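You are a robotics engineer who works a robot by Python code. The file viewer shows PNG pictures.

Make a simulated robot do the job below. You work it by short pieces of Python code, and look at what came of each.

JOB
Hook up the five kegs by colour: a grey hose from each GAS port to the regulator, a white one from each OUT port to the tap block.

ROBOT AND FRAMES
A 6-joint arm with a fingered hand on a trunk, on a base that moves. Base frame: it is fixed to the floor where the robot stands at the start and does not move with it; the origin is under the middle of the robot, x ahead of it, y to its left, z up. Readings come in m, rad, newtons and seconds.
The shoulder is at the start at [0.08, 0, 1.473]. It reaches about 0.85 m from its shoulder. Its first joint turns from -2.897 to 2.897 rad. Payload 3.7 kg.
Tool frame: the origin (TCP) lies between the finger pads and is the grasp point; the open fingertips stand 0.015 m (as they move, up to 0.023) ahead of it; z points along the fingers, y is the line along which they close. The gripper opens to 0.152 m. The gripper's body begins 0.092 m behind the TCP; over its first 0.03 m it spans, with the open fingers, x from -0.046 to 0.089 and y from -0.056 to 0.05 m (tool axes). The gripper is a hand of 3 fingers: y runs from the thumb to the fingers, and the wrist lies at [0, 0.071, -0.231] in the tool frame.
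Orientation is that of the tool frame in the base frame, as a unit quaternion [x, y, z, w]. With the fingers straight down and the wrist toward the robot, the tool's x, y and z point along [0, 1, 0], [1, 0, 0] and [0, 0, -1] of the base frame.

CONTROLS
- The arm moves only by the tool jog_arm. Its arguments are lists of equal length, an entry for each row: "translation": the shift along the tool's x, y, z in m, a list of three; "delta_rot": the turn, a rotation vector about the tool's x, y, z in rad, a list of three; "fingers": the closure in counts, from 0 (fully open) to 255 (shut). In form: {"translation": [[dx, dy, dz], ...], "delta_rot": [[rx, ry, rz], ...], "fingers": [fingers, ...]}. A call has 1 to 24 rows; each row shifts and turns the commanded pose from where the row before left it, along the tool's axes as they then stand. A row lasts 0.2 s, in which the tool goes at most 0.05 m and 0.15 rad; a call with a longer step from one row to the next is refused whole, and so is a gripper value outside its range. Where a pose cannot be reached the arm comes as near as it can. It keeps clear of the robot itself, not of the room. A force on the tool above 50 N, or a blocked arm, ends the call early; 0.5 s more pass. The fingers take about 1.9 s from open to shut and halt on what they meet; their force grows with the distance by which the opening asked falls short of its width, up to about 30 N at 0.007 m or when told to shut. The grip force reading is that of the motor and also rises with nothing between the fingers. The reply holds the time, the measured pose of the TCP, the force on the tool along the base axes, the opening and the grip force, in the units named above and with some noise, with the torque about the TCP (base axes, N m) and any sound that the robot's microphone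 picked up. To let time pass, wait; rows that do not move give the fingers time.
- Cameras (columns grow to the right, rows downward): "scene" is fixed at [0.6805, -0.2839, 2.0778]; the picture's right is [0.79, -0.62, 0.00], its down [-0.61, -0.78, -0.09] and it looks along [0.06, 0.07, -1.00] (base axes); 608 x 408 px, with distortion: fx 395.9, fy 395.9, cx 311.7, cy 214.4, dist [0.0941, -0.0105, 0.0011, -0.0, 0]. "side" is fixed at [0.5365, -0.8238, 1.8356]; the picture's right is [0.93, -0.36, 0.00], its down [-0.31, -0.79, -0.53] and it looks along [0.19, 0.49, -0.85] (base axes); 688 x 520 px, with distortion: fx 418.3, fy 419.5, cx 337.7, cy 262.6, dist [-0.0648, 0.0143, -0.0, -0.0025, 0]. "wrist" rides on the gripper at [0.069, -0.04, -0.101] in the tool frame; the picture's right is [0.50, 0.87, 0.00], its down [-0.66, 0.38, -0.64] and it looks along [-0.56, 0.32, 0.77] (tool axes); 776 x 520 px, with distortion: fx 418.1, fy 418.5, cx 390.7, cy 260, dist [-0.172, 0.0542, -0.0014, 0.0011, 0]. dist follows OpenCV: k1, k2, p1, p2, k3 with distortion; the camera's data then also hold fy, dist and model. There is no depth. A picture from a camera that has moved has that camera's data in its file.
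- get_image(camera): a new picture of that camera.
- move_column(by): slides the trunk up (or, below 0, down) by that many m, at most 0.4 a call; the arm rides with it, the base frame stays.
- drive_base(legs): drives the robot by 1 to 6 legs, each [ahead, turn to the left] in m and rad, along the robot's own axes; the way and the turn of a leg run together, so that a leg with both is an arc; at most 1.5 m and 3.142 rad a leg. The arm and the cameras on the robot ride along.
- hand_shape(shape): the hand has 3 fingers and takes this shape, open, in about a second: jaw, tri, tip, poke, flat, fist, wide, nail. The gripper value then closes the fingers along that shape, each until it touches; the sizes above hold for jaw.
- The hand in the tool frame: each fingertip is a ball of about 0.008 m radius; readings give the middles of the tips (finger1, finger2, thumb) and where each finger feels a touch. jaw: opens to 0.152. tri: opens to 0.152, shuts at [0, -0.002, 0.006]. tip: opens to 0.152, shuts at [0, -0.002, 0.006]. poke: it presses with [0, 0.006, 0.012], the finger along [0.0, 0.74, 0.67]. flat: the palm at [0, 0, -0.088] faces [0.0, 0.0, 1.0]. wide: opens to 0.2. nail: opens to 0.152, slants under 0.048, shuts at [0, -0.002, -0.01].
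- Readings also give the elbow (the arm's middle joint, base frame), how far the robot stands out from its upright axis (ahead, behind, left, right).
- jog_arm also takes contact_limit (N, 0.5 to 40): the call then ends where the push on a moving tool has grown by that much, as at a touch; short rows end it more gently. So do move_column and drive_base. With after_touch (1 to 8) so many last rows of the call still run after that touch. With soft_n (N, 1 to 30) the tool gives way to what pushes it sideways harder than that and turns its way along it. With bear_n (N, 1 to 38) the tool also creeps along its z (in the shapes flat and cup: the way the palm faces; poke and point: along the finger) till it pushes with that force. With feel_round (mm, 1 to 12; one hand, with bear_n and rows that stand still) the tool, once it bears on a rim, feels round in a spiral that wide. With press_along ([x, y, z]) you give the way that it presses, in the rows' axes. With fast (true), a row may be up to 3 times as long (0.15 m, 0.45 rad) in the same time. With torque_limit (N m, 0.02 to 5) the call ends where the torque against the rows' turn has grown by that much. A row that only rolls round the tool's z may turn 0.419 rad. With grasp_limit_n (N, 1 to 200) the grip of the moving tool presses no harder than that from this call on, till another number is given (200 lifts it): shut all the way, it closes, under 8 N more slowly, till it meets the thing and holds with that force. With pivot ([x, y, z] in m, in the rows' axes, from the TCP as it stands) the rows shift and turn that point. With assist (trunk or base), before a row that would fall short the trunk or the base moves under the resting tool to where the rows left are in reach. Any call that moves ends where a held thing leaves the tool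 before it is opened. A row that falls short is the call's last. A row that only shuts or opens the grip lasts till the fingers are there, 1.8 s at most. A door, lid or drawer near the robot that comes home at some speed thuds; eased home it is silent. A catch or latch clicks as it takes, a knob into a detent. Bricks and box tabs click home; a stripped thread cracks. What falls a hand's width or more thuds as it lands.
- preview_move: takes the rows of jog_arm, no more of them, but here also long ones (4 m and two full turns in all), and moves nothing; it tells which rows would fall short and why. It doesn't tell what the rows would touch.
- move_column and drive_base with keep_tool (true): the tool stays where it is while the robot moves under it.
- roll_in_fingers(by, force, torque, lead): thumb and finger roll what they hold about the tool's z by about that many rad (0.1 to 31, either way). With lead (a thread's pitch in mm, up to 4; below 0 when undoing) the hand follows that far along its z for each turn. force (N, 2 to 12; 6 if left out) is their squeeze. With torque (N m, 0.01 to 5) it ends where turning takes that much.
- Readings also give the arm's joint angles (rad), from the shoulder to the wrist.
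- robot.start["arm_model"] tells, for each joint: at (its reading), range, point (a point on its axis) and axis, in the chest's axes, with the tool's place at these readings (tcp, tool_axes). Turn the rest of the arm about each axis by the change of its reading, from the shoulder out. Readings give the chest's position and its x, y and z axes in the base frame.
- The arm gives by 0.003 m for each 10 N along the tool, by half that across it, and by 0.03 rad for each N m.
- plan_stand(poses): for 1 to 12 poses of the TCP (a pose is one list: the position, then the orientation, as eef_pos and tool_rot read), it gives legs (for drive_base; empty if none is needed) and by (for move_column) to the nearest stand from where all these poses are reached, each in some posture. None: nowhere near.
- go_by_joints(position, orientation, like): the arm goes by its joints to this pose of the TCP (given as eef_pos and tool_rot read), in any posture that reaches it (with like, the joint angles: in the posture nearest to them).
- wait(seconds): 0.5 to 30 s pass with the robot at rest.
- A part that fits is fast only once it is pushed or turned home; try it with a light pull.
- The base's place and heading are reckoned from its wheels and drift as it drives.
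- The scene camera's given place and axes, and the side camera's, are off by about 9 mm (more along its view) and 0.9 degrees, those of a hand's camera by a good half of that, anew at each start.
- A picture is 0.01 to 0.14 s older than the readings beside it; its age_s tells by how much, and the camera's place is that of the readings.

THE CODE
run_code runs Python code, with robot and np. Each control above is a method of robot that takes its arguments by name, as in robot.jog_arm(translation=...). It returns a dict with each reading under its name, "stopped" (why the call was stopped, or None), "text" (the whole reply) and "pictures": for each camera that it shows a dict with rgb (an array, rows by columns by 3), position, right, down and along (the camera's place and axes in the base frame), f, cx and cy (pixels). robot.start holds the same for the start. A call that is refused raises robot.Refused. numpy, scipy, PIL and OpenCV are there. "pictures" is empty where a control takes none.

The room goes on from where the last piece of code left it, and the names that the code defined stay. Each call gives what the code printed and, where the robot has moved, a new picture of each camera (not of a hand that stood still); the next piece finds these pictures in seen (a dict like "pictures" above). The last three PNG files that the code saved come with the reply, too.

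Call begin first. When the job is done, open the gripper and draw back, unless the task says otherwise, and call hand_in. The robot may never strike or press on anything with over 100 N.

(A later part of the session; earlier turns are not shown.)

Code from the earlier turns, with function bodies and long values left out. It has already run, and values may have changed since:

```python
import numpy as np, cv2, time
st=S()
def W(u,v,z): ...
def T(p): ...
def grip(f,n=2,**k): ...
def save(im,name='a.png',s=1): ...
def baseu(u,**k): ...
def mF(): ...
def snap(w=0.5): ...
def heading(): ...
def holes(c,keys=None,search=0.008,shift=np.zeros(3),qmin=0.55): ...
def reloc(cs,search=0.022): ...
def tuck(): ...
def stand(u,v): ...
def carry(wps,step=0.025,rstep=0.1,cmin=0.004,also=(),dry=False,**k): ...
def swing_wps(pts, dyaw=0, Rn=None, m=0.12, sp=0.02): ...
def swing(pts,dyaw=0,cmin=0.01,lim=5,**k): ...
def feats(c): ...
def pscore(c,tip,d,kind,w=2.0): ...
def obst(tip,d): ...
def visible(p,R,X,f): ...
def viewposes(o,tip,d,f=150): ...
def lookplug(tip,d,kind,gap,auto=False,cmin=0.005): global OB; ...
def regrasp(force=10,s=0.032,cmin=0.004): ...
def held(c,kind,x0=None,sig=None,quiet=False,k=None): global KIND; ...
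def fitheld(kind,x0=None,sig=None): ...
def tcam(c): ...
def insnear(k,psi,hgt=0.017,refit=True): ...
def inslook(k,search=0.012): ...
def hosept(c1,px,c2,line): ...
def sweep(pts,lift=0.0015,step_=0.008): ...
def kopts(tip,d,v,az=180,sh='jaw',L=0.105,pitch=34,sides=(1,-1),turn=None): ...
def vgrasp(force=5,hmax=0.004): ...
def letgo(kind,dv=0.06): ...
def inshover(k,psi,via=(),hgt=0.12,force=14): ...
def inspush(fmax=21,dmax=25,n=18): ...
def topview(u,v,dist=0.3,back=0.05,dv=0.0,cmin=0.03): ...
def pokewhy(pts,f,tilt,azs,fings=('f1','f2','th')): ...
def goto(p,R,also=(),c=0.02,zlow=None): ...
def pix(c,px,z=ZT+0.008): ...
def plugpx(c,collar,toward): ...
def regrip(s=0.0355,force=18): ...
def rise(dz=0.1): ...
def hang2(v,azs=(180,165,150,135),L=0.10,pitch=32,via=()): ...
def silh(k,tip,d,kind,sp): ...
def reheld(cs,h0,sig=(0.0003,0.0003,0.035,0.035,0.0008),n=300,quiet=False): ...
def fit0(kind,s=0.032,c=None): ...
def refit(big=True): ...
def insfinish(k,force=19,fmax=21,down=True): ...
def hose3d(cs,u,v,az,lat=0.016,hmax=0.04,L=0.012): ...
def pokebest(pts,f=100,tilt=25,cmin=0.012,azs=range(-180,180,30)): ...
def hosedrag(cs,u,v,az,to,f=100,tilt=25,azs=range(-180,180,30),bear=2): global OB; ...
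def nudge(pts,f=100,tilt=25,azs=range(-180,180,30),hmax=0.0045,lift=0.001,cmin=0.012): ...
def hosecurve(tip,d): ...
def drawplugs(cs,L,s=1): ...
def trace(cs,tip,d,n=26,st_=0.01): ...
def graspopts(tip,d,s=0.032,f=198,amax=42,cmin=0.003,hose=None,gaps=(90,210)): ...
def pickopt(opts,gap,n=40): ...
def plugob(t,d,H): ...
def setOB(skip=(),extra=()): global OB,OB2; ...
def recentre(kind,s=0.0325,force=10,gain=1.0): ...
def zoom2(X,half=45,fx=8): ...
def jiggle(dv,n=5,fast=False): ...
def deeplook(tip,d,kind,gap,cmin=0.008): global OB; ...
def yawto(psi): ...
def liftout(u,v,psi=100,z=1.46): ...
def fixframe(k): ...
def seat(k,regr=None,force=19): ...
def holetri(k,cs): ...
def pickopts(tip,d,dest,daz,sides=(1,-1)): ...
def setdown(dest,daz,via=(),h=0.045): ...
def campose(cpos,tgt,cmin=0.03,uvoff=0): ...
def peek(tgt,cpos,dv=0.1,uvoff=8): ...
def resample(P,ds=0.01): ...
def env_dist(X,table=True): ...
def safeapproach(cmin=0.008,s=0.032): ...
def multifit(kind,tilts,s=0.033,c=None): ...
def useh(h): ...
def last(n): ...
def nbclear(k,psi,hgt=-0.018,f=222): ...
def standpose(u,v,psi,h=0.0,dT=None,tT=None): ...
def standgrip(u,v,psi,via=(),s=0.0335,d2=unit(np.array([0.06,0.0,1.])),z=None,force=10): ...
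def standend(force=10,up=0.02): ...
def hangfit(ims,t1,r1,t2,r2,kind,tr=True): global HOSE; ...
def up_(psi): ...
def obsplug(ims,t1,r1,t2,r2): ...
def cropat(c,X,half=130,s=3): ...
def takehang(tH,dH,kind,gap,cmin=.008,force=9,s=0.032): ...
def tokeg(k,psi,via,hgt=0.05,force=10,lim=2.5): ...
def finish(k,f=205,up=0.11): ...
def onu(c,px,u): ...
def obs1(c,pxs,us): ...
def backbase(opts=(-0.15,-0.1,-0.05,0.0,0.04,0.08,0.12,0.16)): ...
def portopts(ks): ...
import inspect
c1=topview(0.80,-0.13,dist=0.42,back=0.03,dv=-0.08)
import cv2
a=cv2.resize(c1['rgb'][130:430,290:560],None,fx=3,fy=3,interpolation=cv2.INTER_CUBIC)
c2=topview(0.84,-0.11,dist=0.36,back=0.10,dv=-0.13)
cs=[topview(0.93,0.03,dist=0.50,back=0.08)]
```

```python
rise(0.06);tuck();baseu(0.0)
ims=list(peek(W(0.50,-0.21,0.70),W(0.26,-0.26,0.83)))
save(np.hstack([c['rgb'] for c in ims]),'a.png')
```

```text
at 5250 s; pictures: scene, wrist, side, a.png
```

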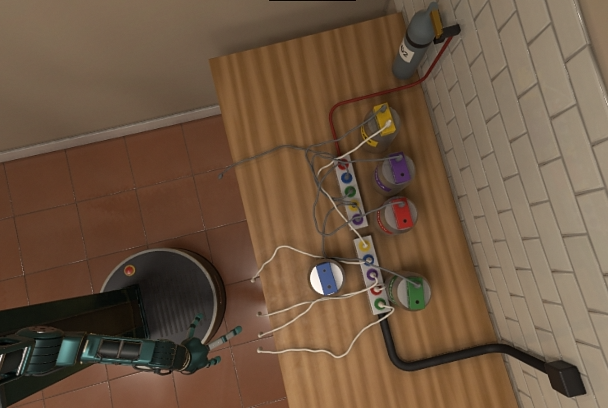

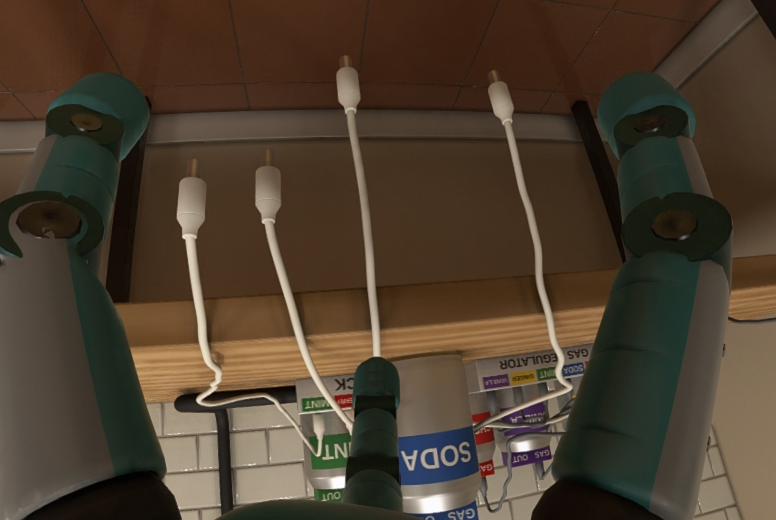

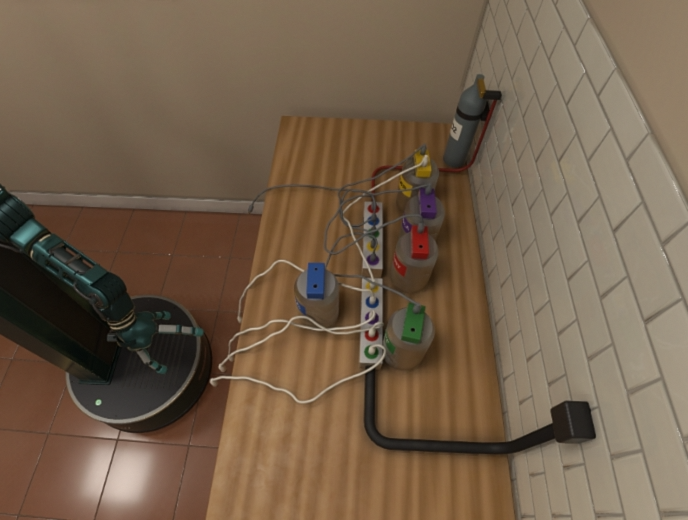

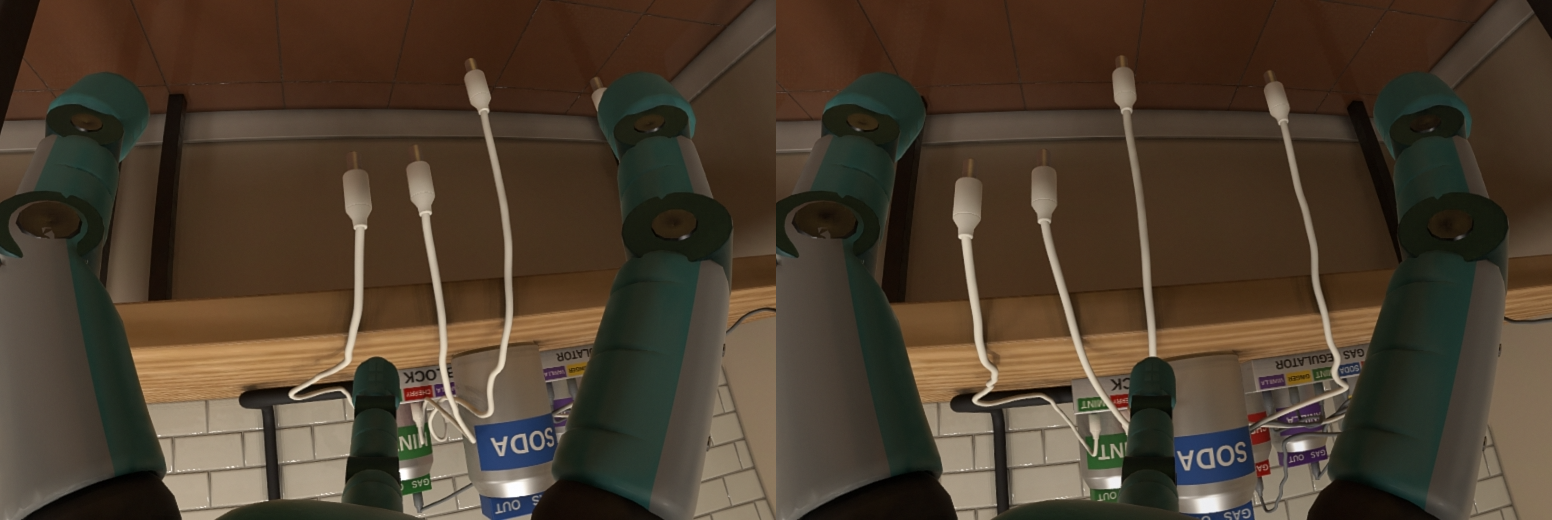

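```python
e1=obsplug(ims,(416,145),(425,214),(268,149),(269,222))
e2=obsplug(ims,(470,58),(484,112),(345,55),(351,111))
TAILS=[0.01,0.39]
setOB(extra=[e1,e2])
tH,dH=hangfit(ims,(352,151),(360,228),(194,159),(190,237),'w')
print(T(tH),T(dH))
G=graspopts(tH,dH,cmin=.008);print(len(G));o=pickopt(G,90);o=pickopt(G,210)
```

```text
obs [ 0.495 -0.187  0.664] [-0.1   0.   -0.99] [ 0.561 -0.17   0.792]
obs [ 0.493 -0.13   0.58 ] [-0.05 -0.01 -1.  ] [ 0.564 -0.119  0.791]
tri [ 0.486 -0.232  0.674] 0.0005 0.0000 len 0.053
fit score 0.79 rms 0.20 n 157 tip [ 0.4875 -0.232   0.6764] az -13.3 el -87.6 moved [1.  0.1 2.1]
[ 0.4875 -0.232   0.6764] [ 0.0399 -0.0095 -0.9992]
500
gap 90 a 9 ro -15 gapaz -22 clr 18.1 other 11.9 stand [ 0.36 -0.01  1.47] q [ 1.33  0.19  0.68 -0.39 -1.34 -0.81]
gap 210 a 9 ro -15 gapaz -22 clr 18.1 other 11.9 stand [ 0.04 -0.02  1.42] q [ 0.5   0.36  0.65 -0.76 -0.61 -1.6 ]
at 5250 s; pictures: a.png
```

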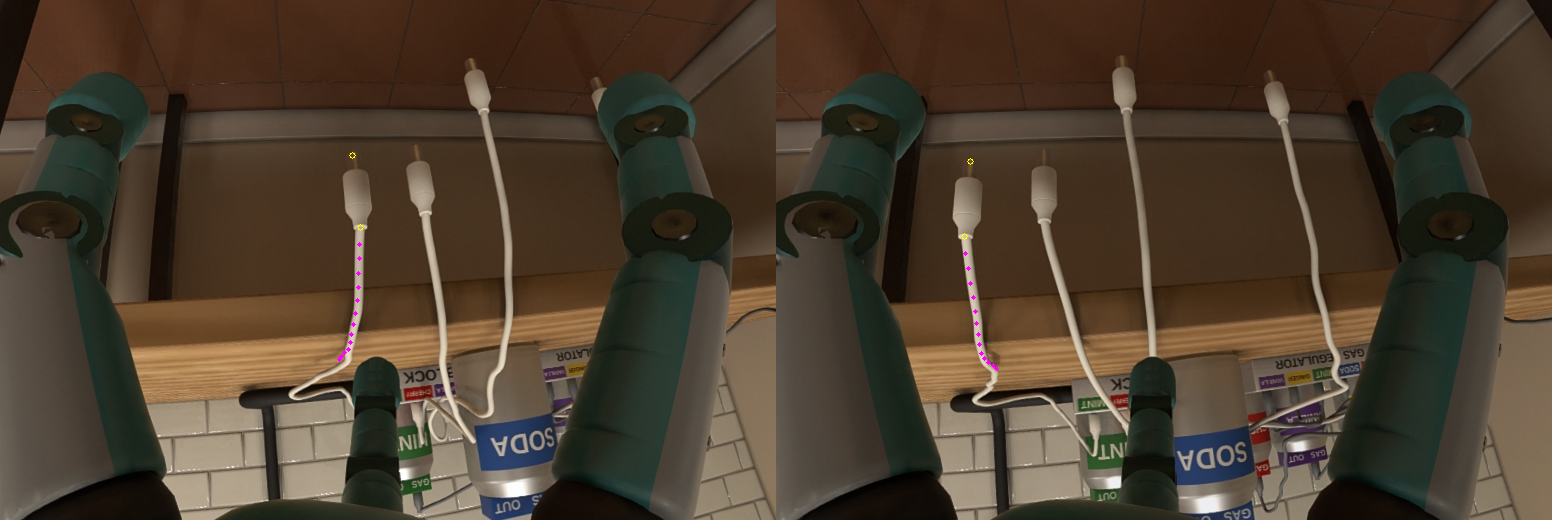

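```python
takehang(tH,dH,'w',90)
```

```text
gap 90 a 9 ro -15 gapaz -22 clr 18.1 other 11.9 stand [ 0.36 -0.01  1.47] q [ 1.33  0.19  0.68 -0.39 -1.34 -0.81]
  stand -> [ 0.197 -0.014  1.422]
fit score 0.82 rms 0.29 n 212 tip [ 0.4852 -0.2313  0.676 ] az -55.6 el -89.7 moved [-2.4  0.7 -0.3]
direct clearance 11.8
a 9 ro -15 clr 17.3
  f 255 r [13.9 12.  14.7] z [5.4 6.1 6.7] open 0.0127 gf 5.1 touch [[0.0066, 0.0039, 0.005], [-0.0065, 0.0032, 0.0066], [-0.0015, -0.0087, 0.006]] F [-0.1 -0.1  0. ]
cage centre [ 0.8 -1. ] R 7.8 gaps [141. 111. 109.] gf 8.7
grasp True
reheld: sc 43.1 rms 0.54 n 114 pin 28 centre 0.9 -1.0 tilt -2.0 -3.9 s 32.2 moved [ 0. -0. -0.]
  f 255 r [13.9 12.  13.2] z [5.4 6.1 6.2] open 0.0128 gf 9.3 touch [[0.0068, 0.0042, 0.0046], [-0.0061, 0.0032, 0.0064], [-0.0011, -0.0086, 0.0061]] F [-0.1  0.  -0. ]
at 5283 s; pictures: scene, wrist, side, b.png
```

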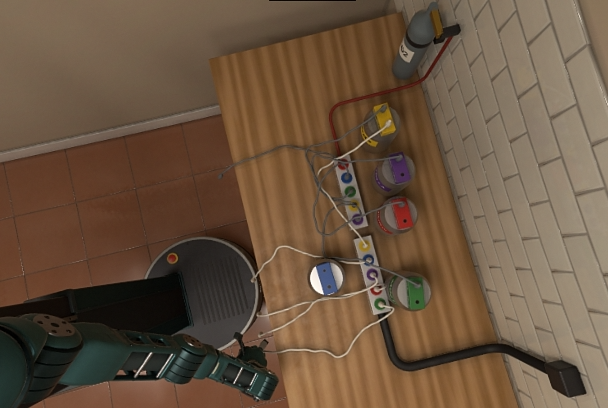

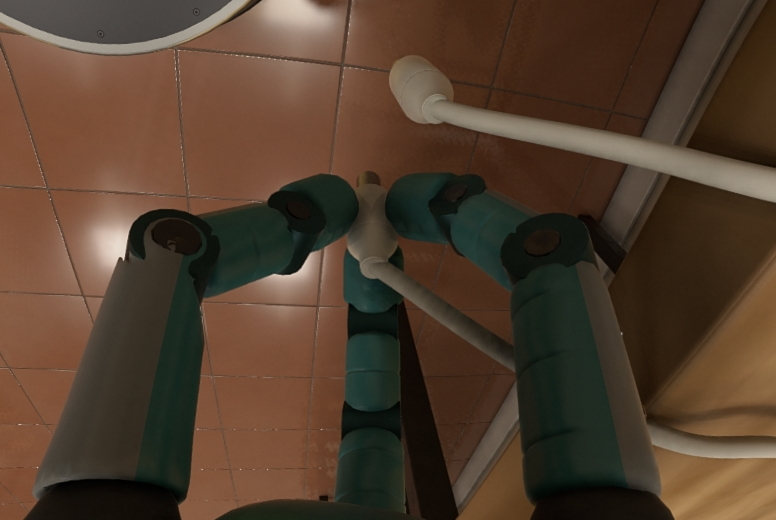

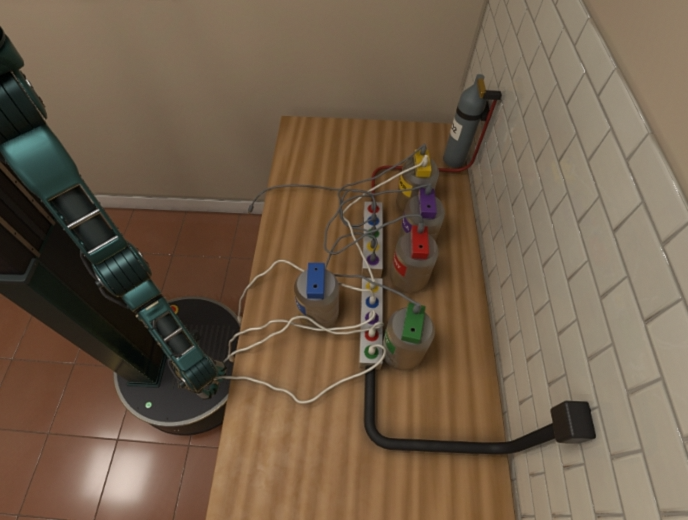

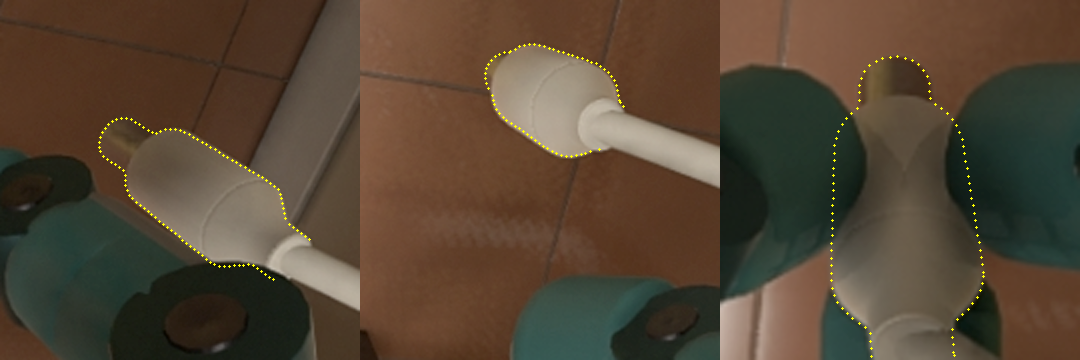

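```python
HOSE=None
TAILS=[-0.13,-0.187,0.01,0.39]
ok=carry([(W(0.465,-0.25,0.72),st.R),(W(0.465,-0.26,0.82),st.R)])
print(ok,T(st.p),mF())
print(yawto(-165))
backbase()
```

```text
stand -> [ 0.397 -0.012  1.472]
True [ 0.4643 -0.2585  0.8219] [ 0.1516  0.3963 -0.4   ]
-144
base [ 0.122 -0.019  1.472]
at 5298 s; pictures: scene, wrist, side
```

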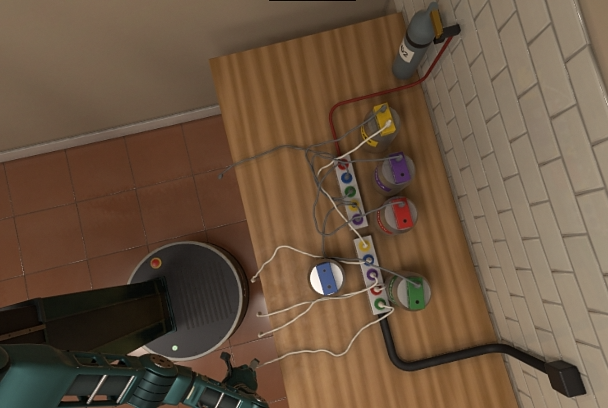

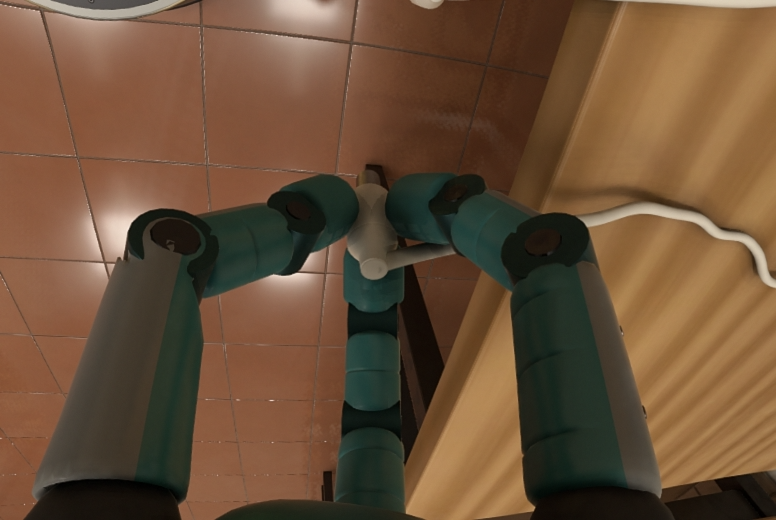

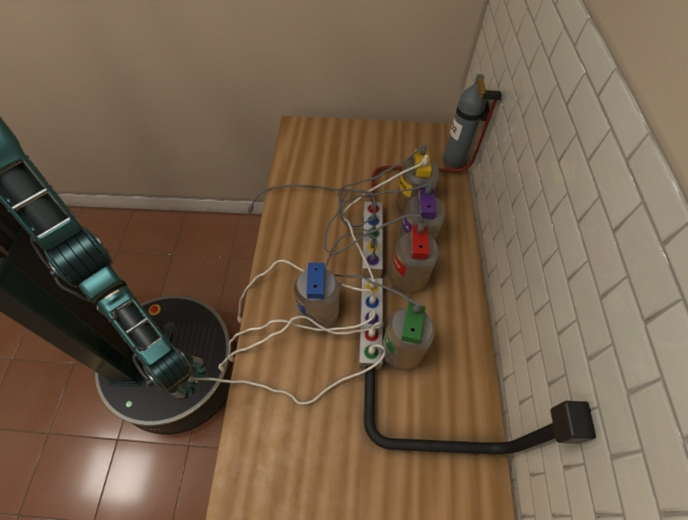

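```python
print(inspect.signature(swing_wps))
ok=swing([W(0.50,-0.27,0.90),W(0.58,-0.28,0.99),W(0.68,-0.29,1.06)],dyaw=yawto(-165),lim=3)
if ok: h=refit()
```

```text
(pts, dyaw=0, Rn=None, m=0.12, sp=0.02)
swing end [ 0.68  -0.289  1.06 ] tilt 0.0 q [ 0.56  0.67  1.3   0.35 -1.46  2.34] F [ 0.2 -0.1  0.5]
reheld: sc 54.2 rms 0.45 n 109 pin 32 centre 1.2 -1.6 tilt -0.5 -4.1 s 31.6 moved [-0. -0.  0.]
at 5313 s; pictures: scene, wrist, side
```

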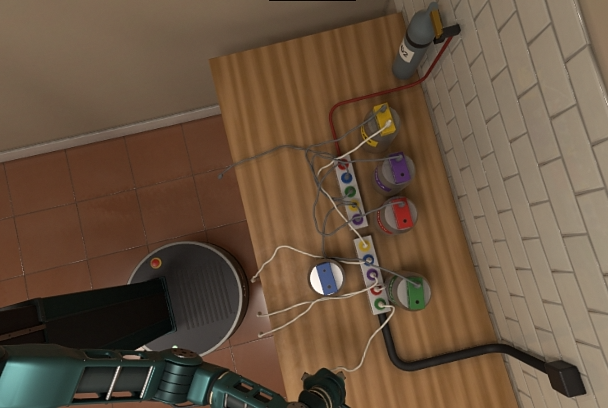

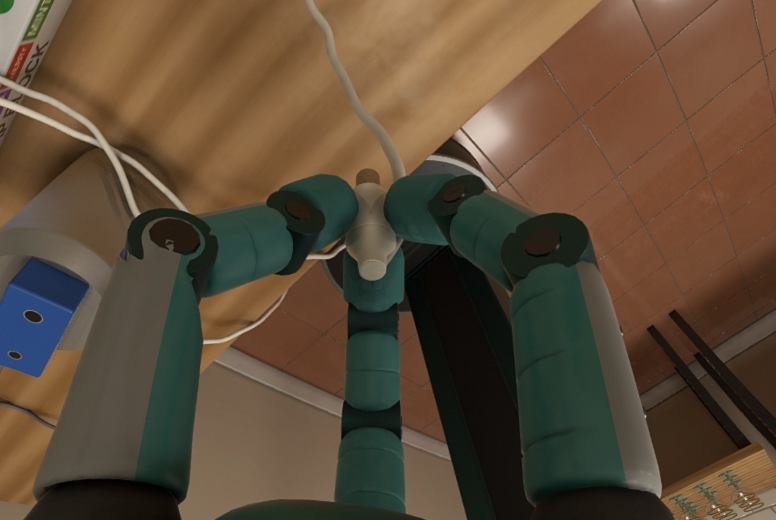

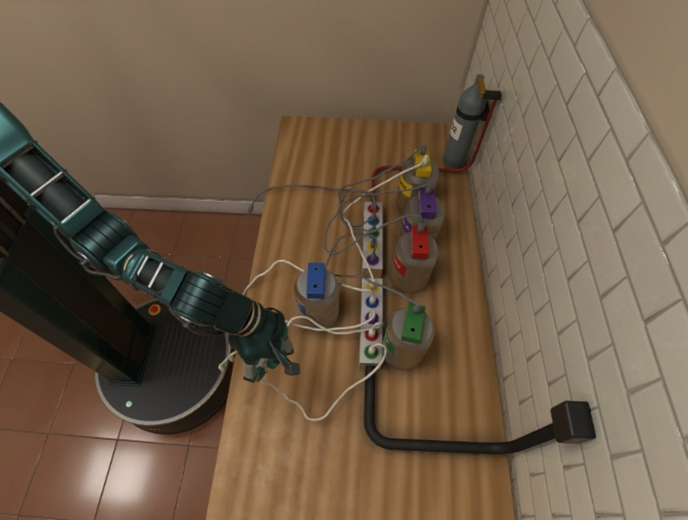

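```python
psi=-165
im=tokeg('G2',psi,[(W(0.80,-0.28,1.07),up_(psi)),(W(0.93,-0.23,1.07),up_(psi))])
```

```text
stand -> [ 0.354 -0.016  1.472]
carried True pull [-0.   0.1  0. ] [ 0.974 -0.166  1.059]
  f 255 r [13.8 11.2 14.4] z [5.  5.7 5. ] open 0.0133 gf 8.9 touch [[0.0071, 0.0029, 0.0046], [-0.0062, 0.0031, 0.006], [-0.001, -0.0091, 0.0063]] F [ 0.1 -0.1 -0.2]
reheld: sc 60.8 rms 0.45 n 110 pin 32 centre 1.3 -1.8 tilt 0.3 -3.9 s 31.5 moved [-0. -0.  0.]
reheld: sc 59.6 rms 0.55 n 110 pin 32 centre 1.1 -1.7 tilt 0.8 -3.6 s 31.7 moved [0.1 0.3 0.2]
hole q 0.70 off nominal [ 2.5 -8.7  0. ] tip-hole [-3.8  9.6 28. ]
reheld: sc 60.7 rms 0.62 n 113 pin 32 centre 1.0 -1.6 tilt 0.9 -2.8 s 32.0 moved [-0.   0.4  0.3]
hole q 0.64 off nominal [ 2.2 -8.4  0. ] tip-hole [ 0.4  0.2 18. ]
at 5339 s; pictures: scene, wrist, side
```

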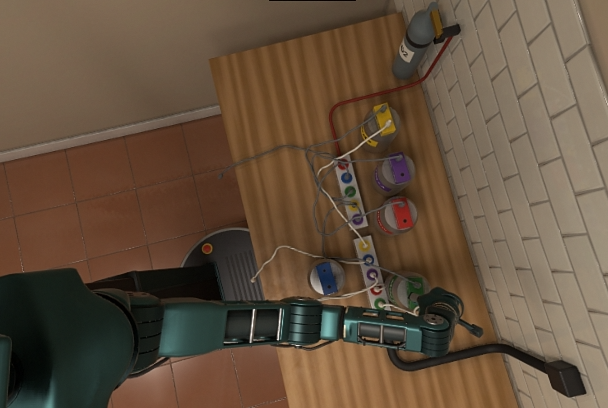

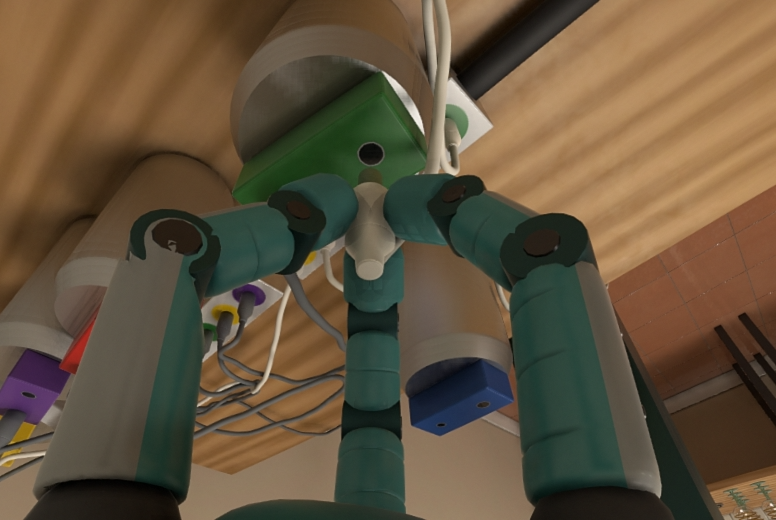

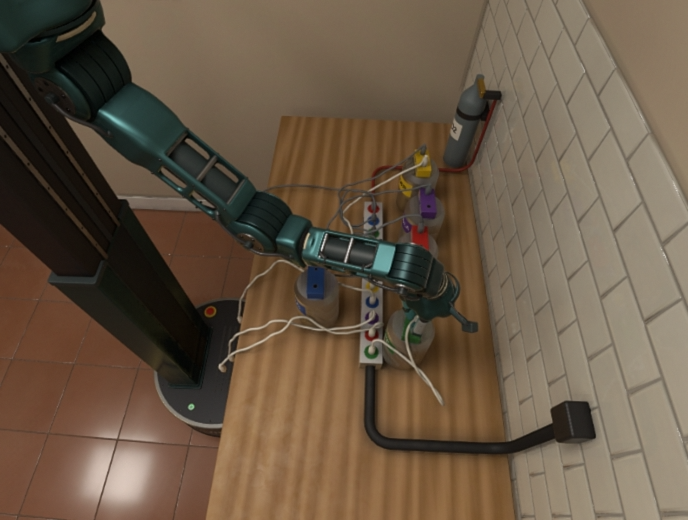

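```python
finish('G2',f=212)
```

```text
left [-0.5  0.2  0.6]
STOPPED: stopped in row 6: the force on the tool changed by as much as was asked; th
tip-hole [ 0.4  0.1 -2.5] F [-0.6  0.6  1. ] touch [[7.3, 2.8, 5.4], [-6.1, 3.1, 6.2], [-0.9, -9.1, 5.9]]
2.7:2(1) 4.6:1(1) 4.7:3(1) 6.7:5(1) 7.8:5(1) 9.3:4(1) 10.8:4(1)
tip-hole [  1.   -0.3 -11. ] F [-0.8  0.7  4.6] touch [[7.0, 2.0, 5.4], [-6.0, 2.5, 5.7], [-0.6, -9.0, 6.0]]
  unload depth 10.3 F [-0.6  0.5 -0.6]
tip-hole [ -0.8  -0.7 -10.8] F [-0.5 -1.4  0.2] touch [[4.1, 3.0, 6.1], [-8.4, 4.2, 5.8], [-1.0, -7.6, 6.4]]
  >> heard: snap
10.9:3(2) 9.7:4(1) 10.0:7(1) 11.2:8(1) 13.4:9(1) 12.7:11(2) 13.4:12(2) 14.1:14(1) 14.3:15(2) 18.5:12(1) 18.7:13(1) 18.9:16(1)
tip-hole [  0.3  -1.3 -18.4] F [-0.9 -0.5 15.9] touch [[4.7, 4.0, 6.3], [-8.8, 3.6, 4.8], [-1.2, -6.1, 5.6]]
seated True
  unload depth 16.5 F [ 0.3 -0.4  0.2]
  unload depth 14.8 F [-0.1  0.6 -3.8]
  unload depth 14.6 F [ 0.4 -0.4  0. ]
pull test ok ['G1', 'G2', 'P1', 'R1', 'Rblue', 'Rgreen', 'Rpurple', 'Rred', 'Ryellow', 'Tblue', 'Tgreen', 'Tpurple', 'Tred', 'Tyellow', 'Y1', 'Y2']
at 5394 s; pictures: scene, wrist, side
```

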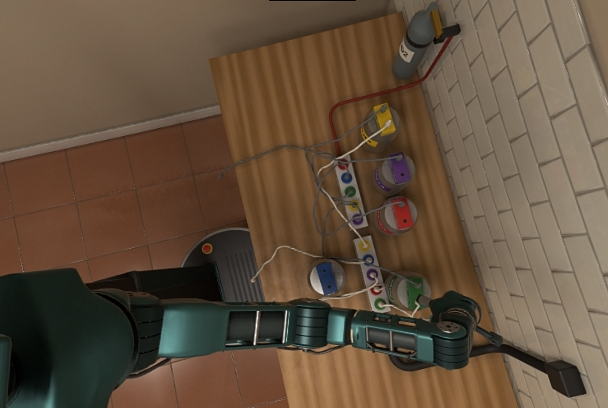

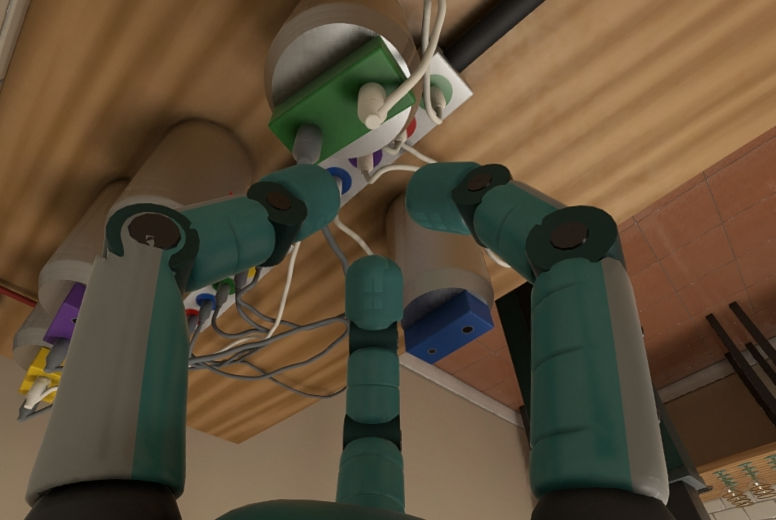

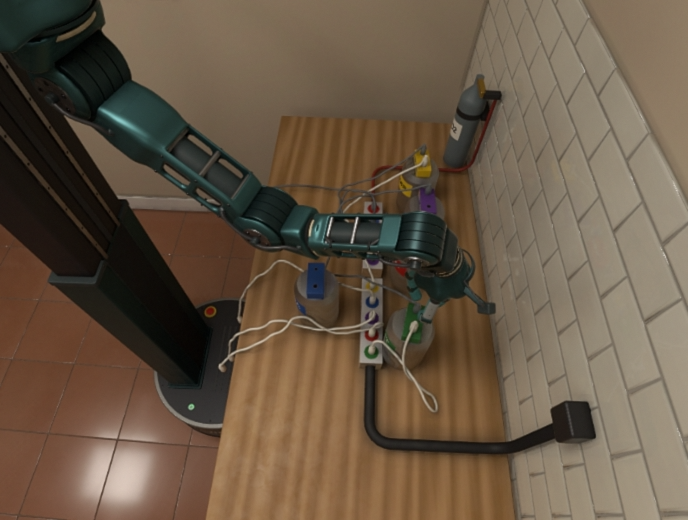

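```python
rise(0.06);grip(0,3)
cs=[topview(0.93,0.03,dist=0.50,back=0.08),topview(0.90,-0.02,dist=0.46,back=0.12,dv=0.03)]
reloc(cs,search=0.03)
print(T(st.cp),np.degrees(heading()))
rise(0.03);tuck();baseu(0.0)
ims=list(peek(W(0.50,-0.17,0.68),W(0.26,-0.22,0.82)))
save(np.hstack([c['rgb'] for c in ims]),'a.png')
```

```text
reloc n 6 of 6 shift [ 1.2 -1.1  0. ] turn 0.03 deg res 0.3
[ 0.3527 -0.01    1.4721] 0.7669895148006796
at 5420 s; pictures: scene, wrist, side, a.png
```

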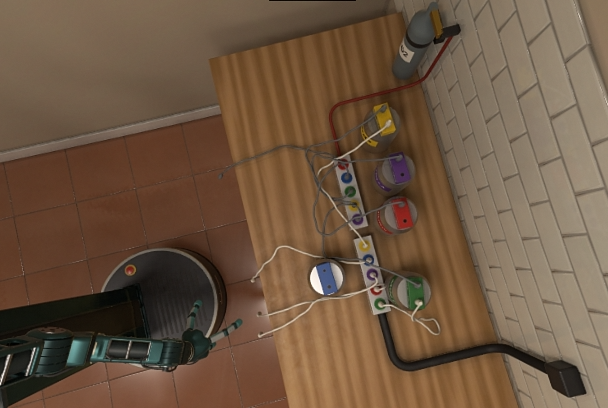

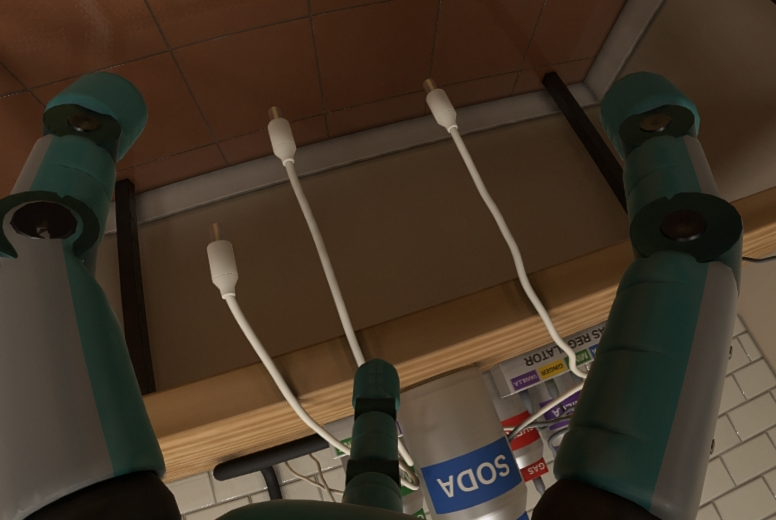

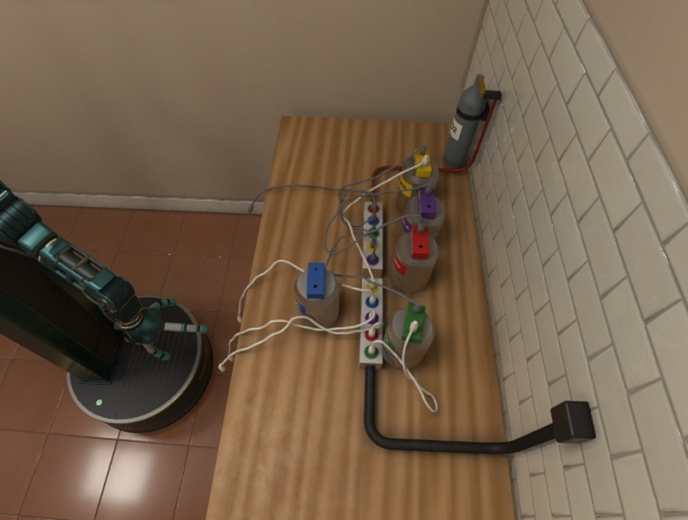

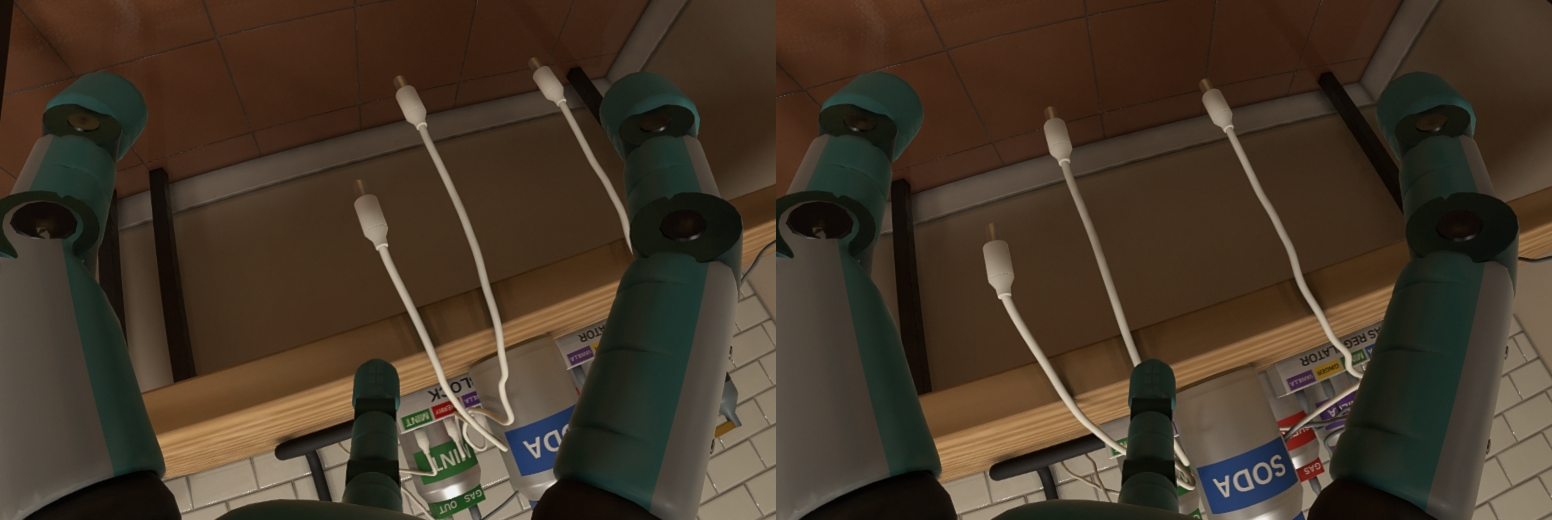

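```python
e2=obsplug(ims,(397,76),(422,126),(273,107),(289,162))
e3=obsplug(ims,(533,58),(561,102),(428,80),(453,128))
TAILS=[0.39]
setOB(extra=[e2,e3])
tH,dH=hangfit(ims,(359,180),(383,247),(214,223),(229,295),'w')
print(T(tH),T(dH))
G=graspopts(tH,dH,cmin=.008);print(len(G));o=pickopt(G,90)
if o is not None: takehang(tH,dH,'w',90)
```

```text
obs [ 0.496 -0.127  0.577] [-0.02 -0.01 -1.  ] [ 0.562 -0.114  0.777]
obs [ 0.502 -0.003  0.582] [-0.09 -0.03 -1.  ] [0.561 0.023 0.776]
tri [ 0.496 -0.184  0.663] 0.0002 0.0004 len 0.051
fit score 0.81 rms 0.14 n 152 tip [ 0.4999 -0.1849  0.6628] az -5.1 el -89.2 moved [ 4.2 -0.5 -0.6]
[ 0.4999 -0.1849  0.6628] [ 0.0146 -0.0013 -0.9999]
466
gap 90 a 11 ro 0 gapaz 14 clr 10.7 other 12.4 stand [ 0.24 -0.01  1.47] q [ 0.72  0.17  0.66 -0.43 -1.17 -0.7 ]
gap 90 a 11 ro 0 gapaz 14 clr 10.7 other 12.4 stand [ 0.24 -0.01  1.47] q [ 0.72  0.17  0.66 -0.43 -1.17 -0.7 ]
  stand -> [ 0.237 -0.011  1.472]
fit score 0.82 rms 0.18 n 234 tip [ 0.4959 -0.1836  0.6635] az 4.4 el -89.4 moved [-4.   1.3  0.7]
direct clearance 20.0
a 11 ro 0 clr 14.1
  f 255 r [13.3 16.1 12.2] z [5.7 5.4 6.4] open 0.0117 gf 4.8 touch [[0.0055, 0.0048, 0.0051], [-0.008, 0.005, 0.0055], [-0.0018, -0.006, 0.0069]] F [ 0.  -0.1 -0.1]
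cage centre [-1.5  1.2] R 7.3 gaps [122. 120. 118.] gf 9.0
grasp True
reheld: sc 51.9 rms 0.43 n 107 pin 29 centre -1.2 2.0 tilt -1.0 -6.8 s 33.5 moved [-0.  0. -0.]
cage centre [ 0.8 -0.5] R 7.6 gaps [139. 116. 105.] gf 8.6
reheld: sc 56.3 rms 0.57 n 120 pin 32 centre 1.3 -0.6 tilt -0.0 -6.2 s 31.5 moved [ 0. -0. -0.]
  f 255 r [13.3 12.6 14.9] z [6.  5.4 5.6] open 0.0126 gf 8.4 touch [[0.0067, 0.0042, 0.0052], [-0.0064, 0.0029, 0.0047], [-0.0013, -0.0084, 0.0062]] F [ 0.2 -0.2  0. ]
at 5458 s; pictures: scene, wrist, side, a.png, b.png
```

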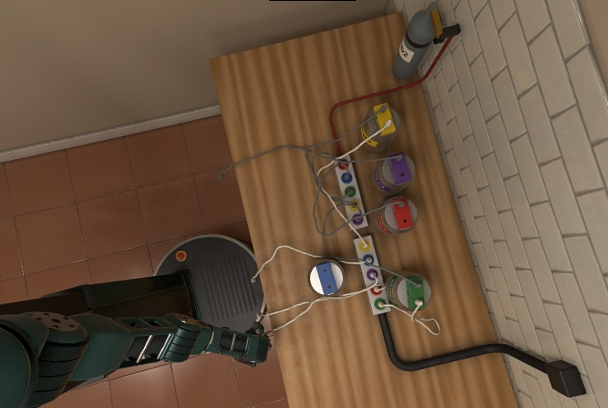

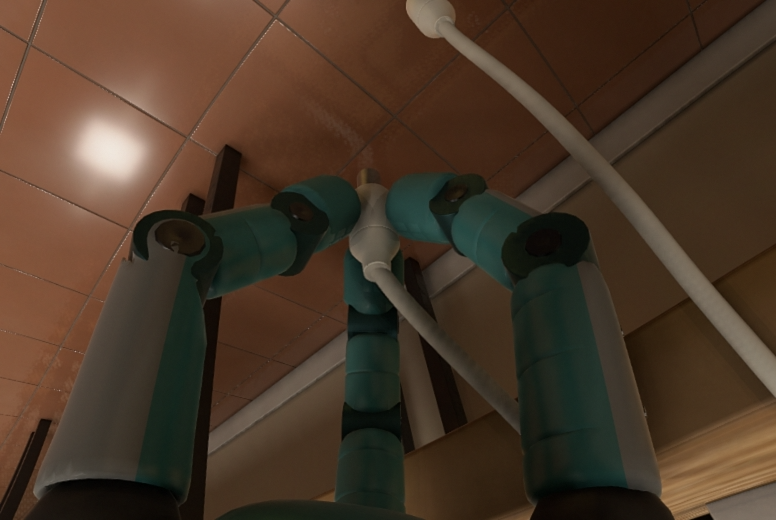

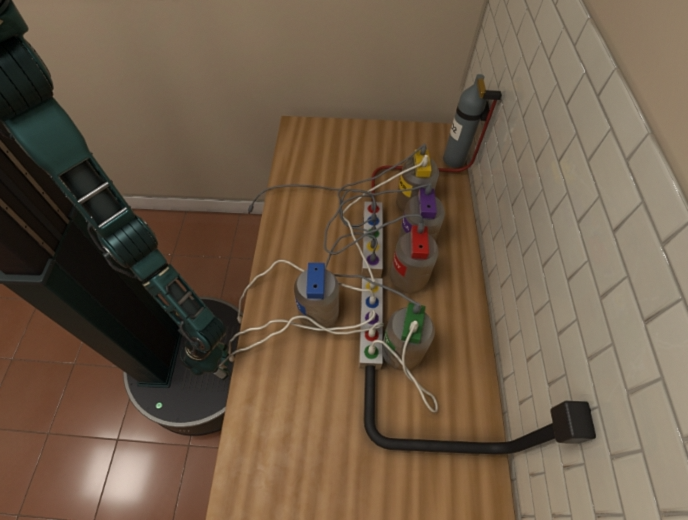

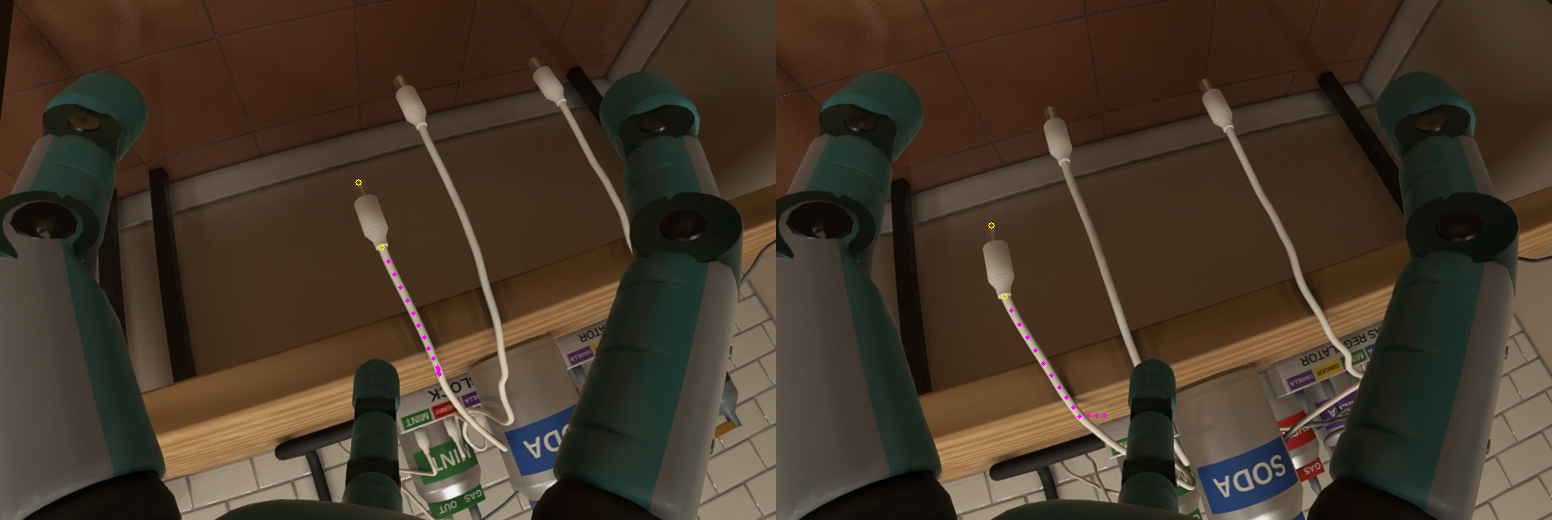

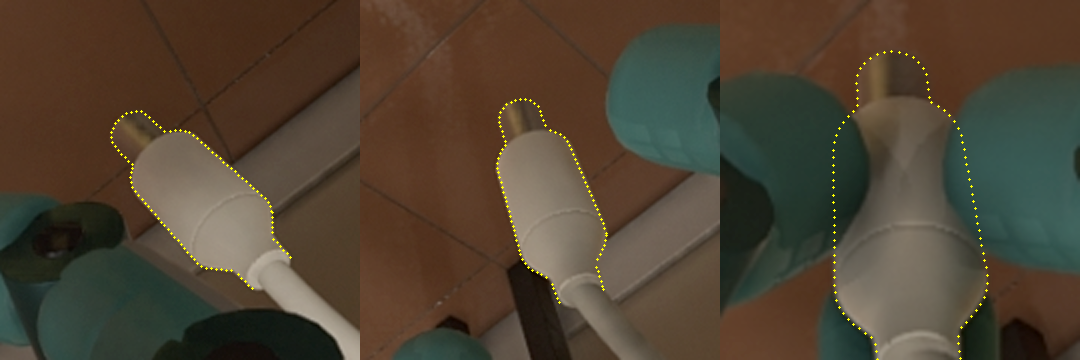

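```python
HOSE=None
TAILS=[-0.127,0.0,0.39]
ok=carry([(W(0.47,-0.21,0.71),st.R),(W(0.465,-0.225,0.82),st.R)])
print(ok,T(st.p),mF(),yawto(-150))
backbase()
ok=swing([W(0.50,-0.24,0.90),W(0.58,-0.24,1.00),W(0.68,-0.23,1.10)],dyaw=yawto(-150),lim=3)
if ok: h=refit()
```

```text
True [ 0.4639 -0.2235  0.8205] [-0.0098 -0.2234 -0.8   ] -164
base [ 0.045 -0.014  1.472]
swing end [ 0.681 -0.23   1.101] tilt 0.0 q [ 0.42  1.11  0.56  0.4  -1.38  2.2 ] F [ 0.9 -0.7 -0.6]
reheld: sc 63.4 rms 0.58 n 118 pin 34 centre 0.6 -0.2 tilt 2.2 -6.2 s 32.3 moved [0.  0.  0.1]
at 5481 s; pictures: scene, wrist, side
```

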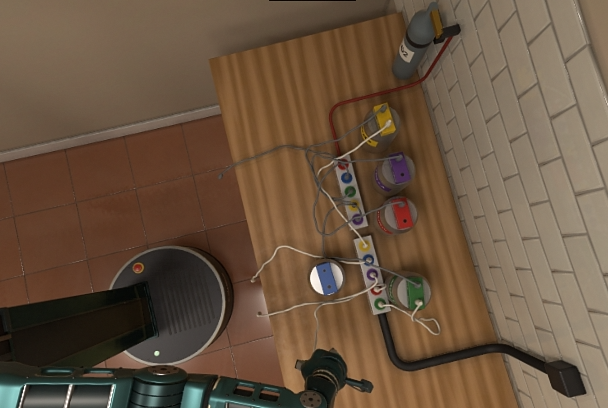

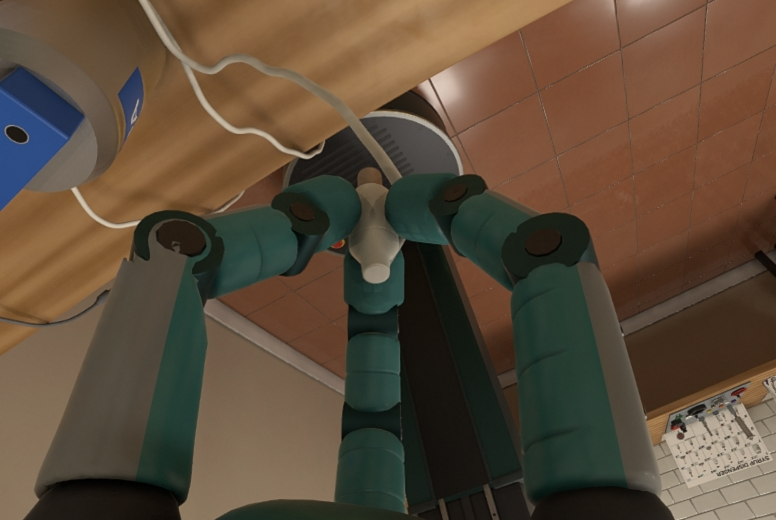

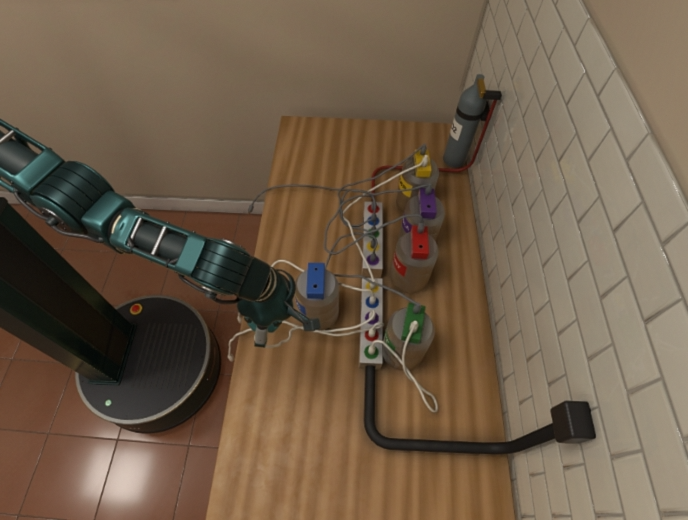

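```python
psi=-150
ok=carry([(W(0.76,-0.21,1.17),up_(psi)),(W(0.84,-0.17,1.28),up_(psi))],contact_limit=2.5)
print(ok,T(st.p),mF())
c=snap()
save(cropat(robot.get_image(camera='side')['pictures']['side'],W(0.87,-0.12,0.92),half=110,s=4),'a.png')
```

```text
stand -> [ 0.157 -0.014  1.472]
True [ 0.8393 -0.1699  1.2812] [ 0.5283 -0.2021 -0.9   ]
at 5495 s; pictures: scene, wrist, side, a.png
```

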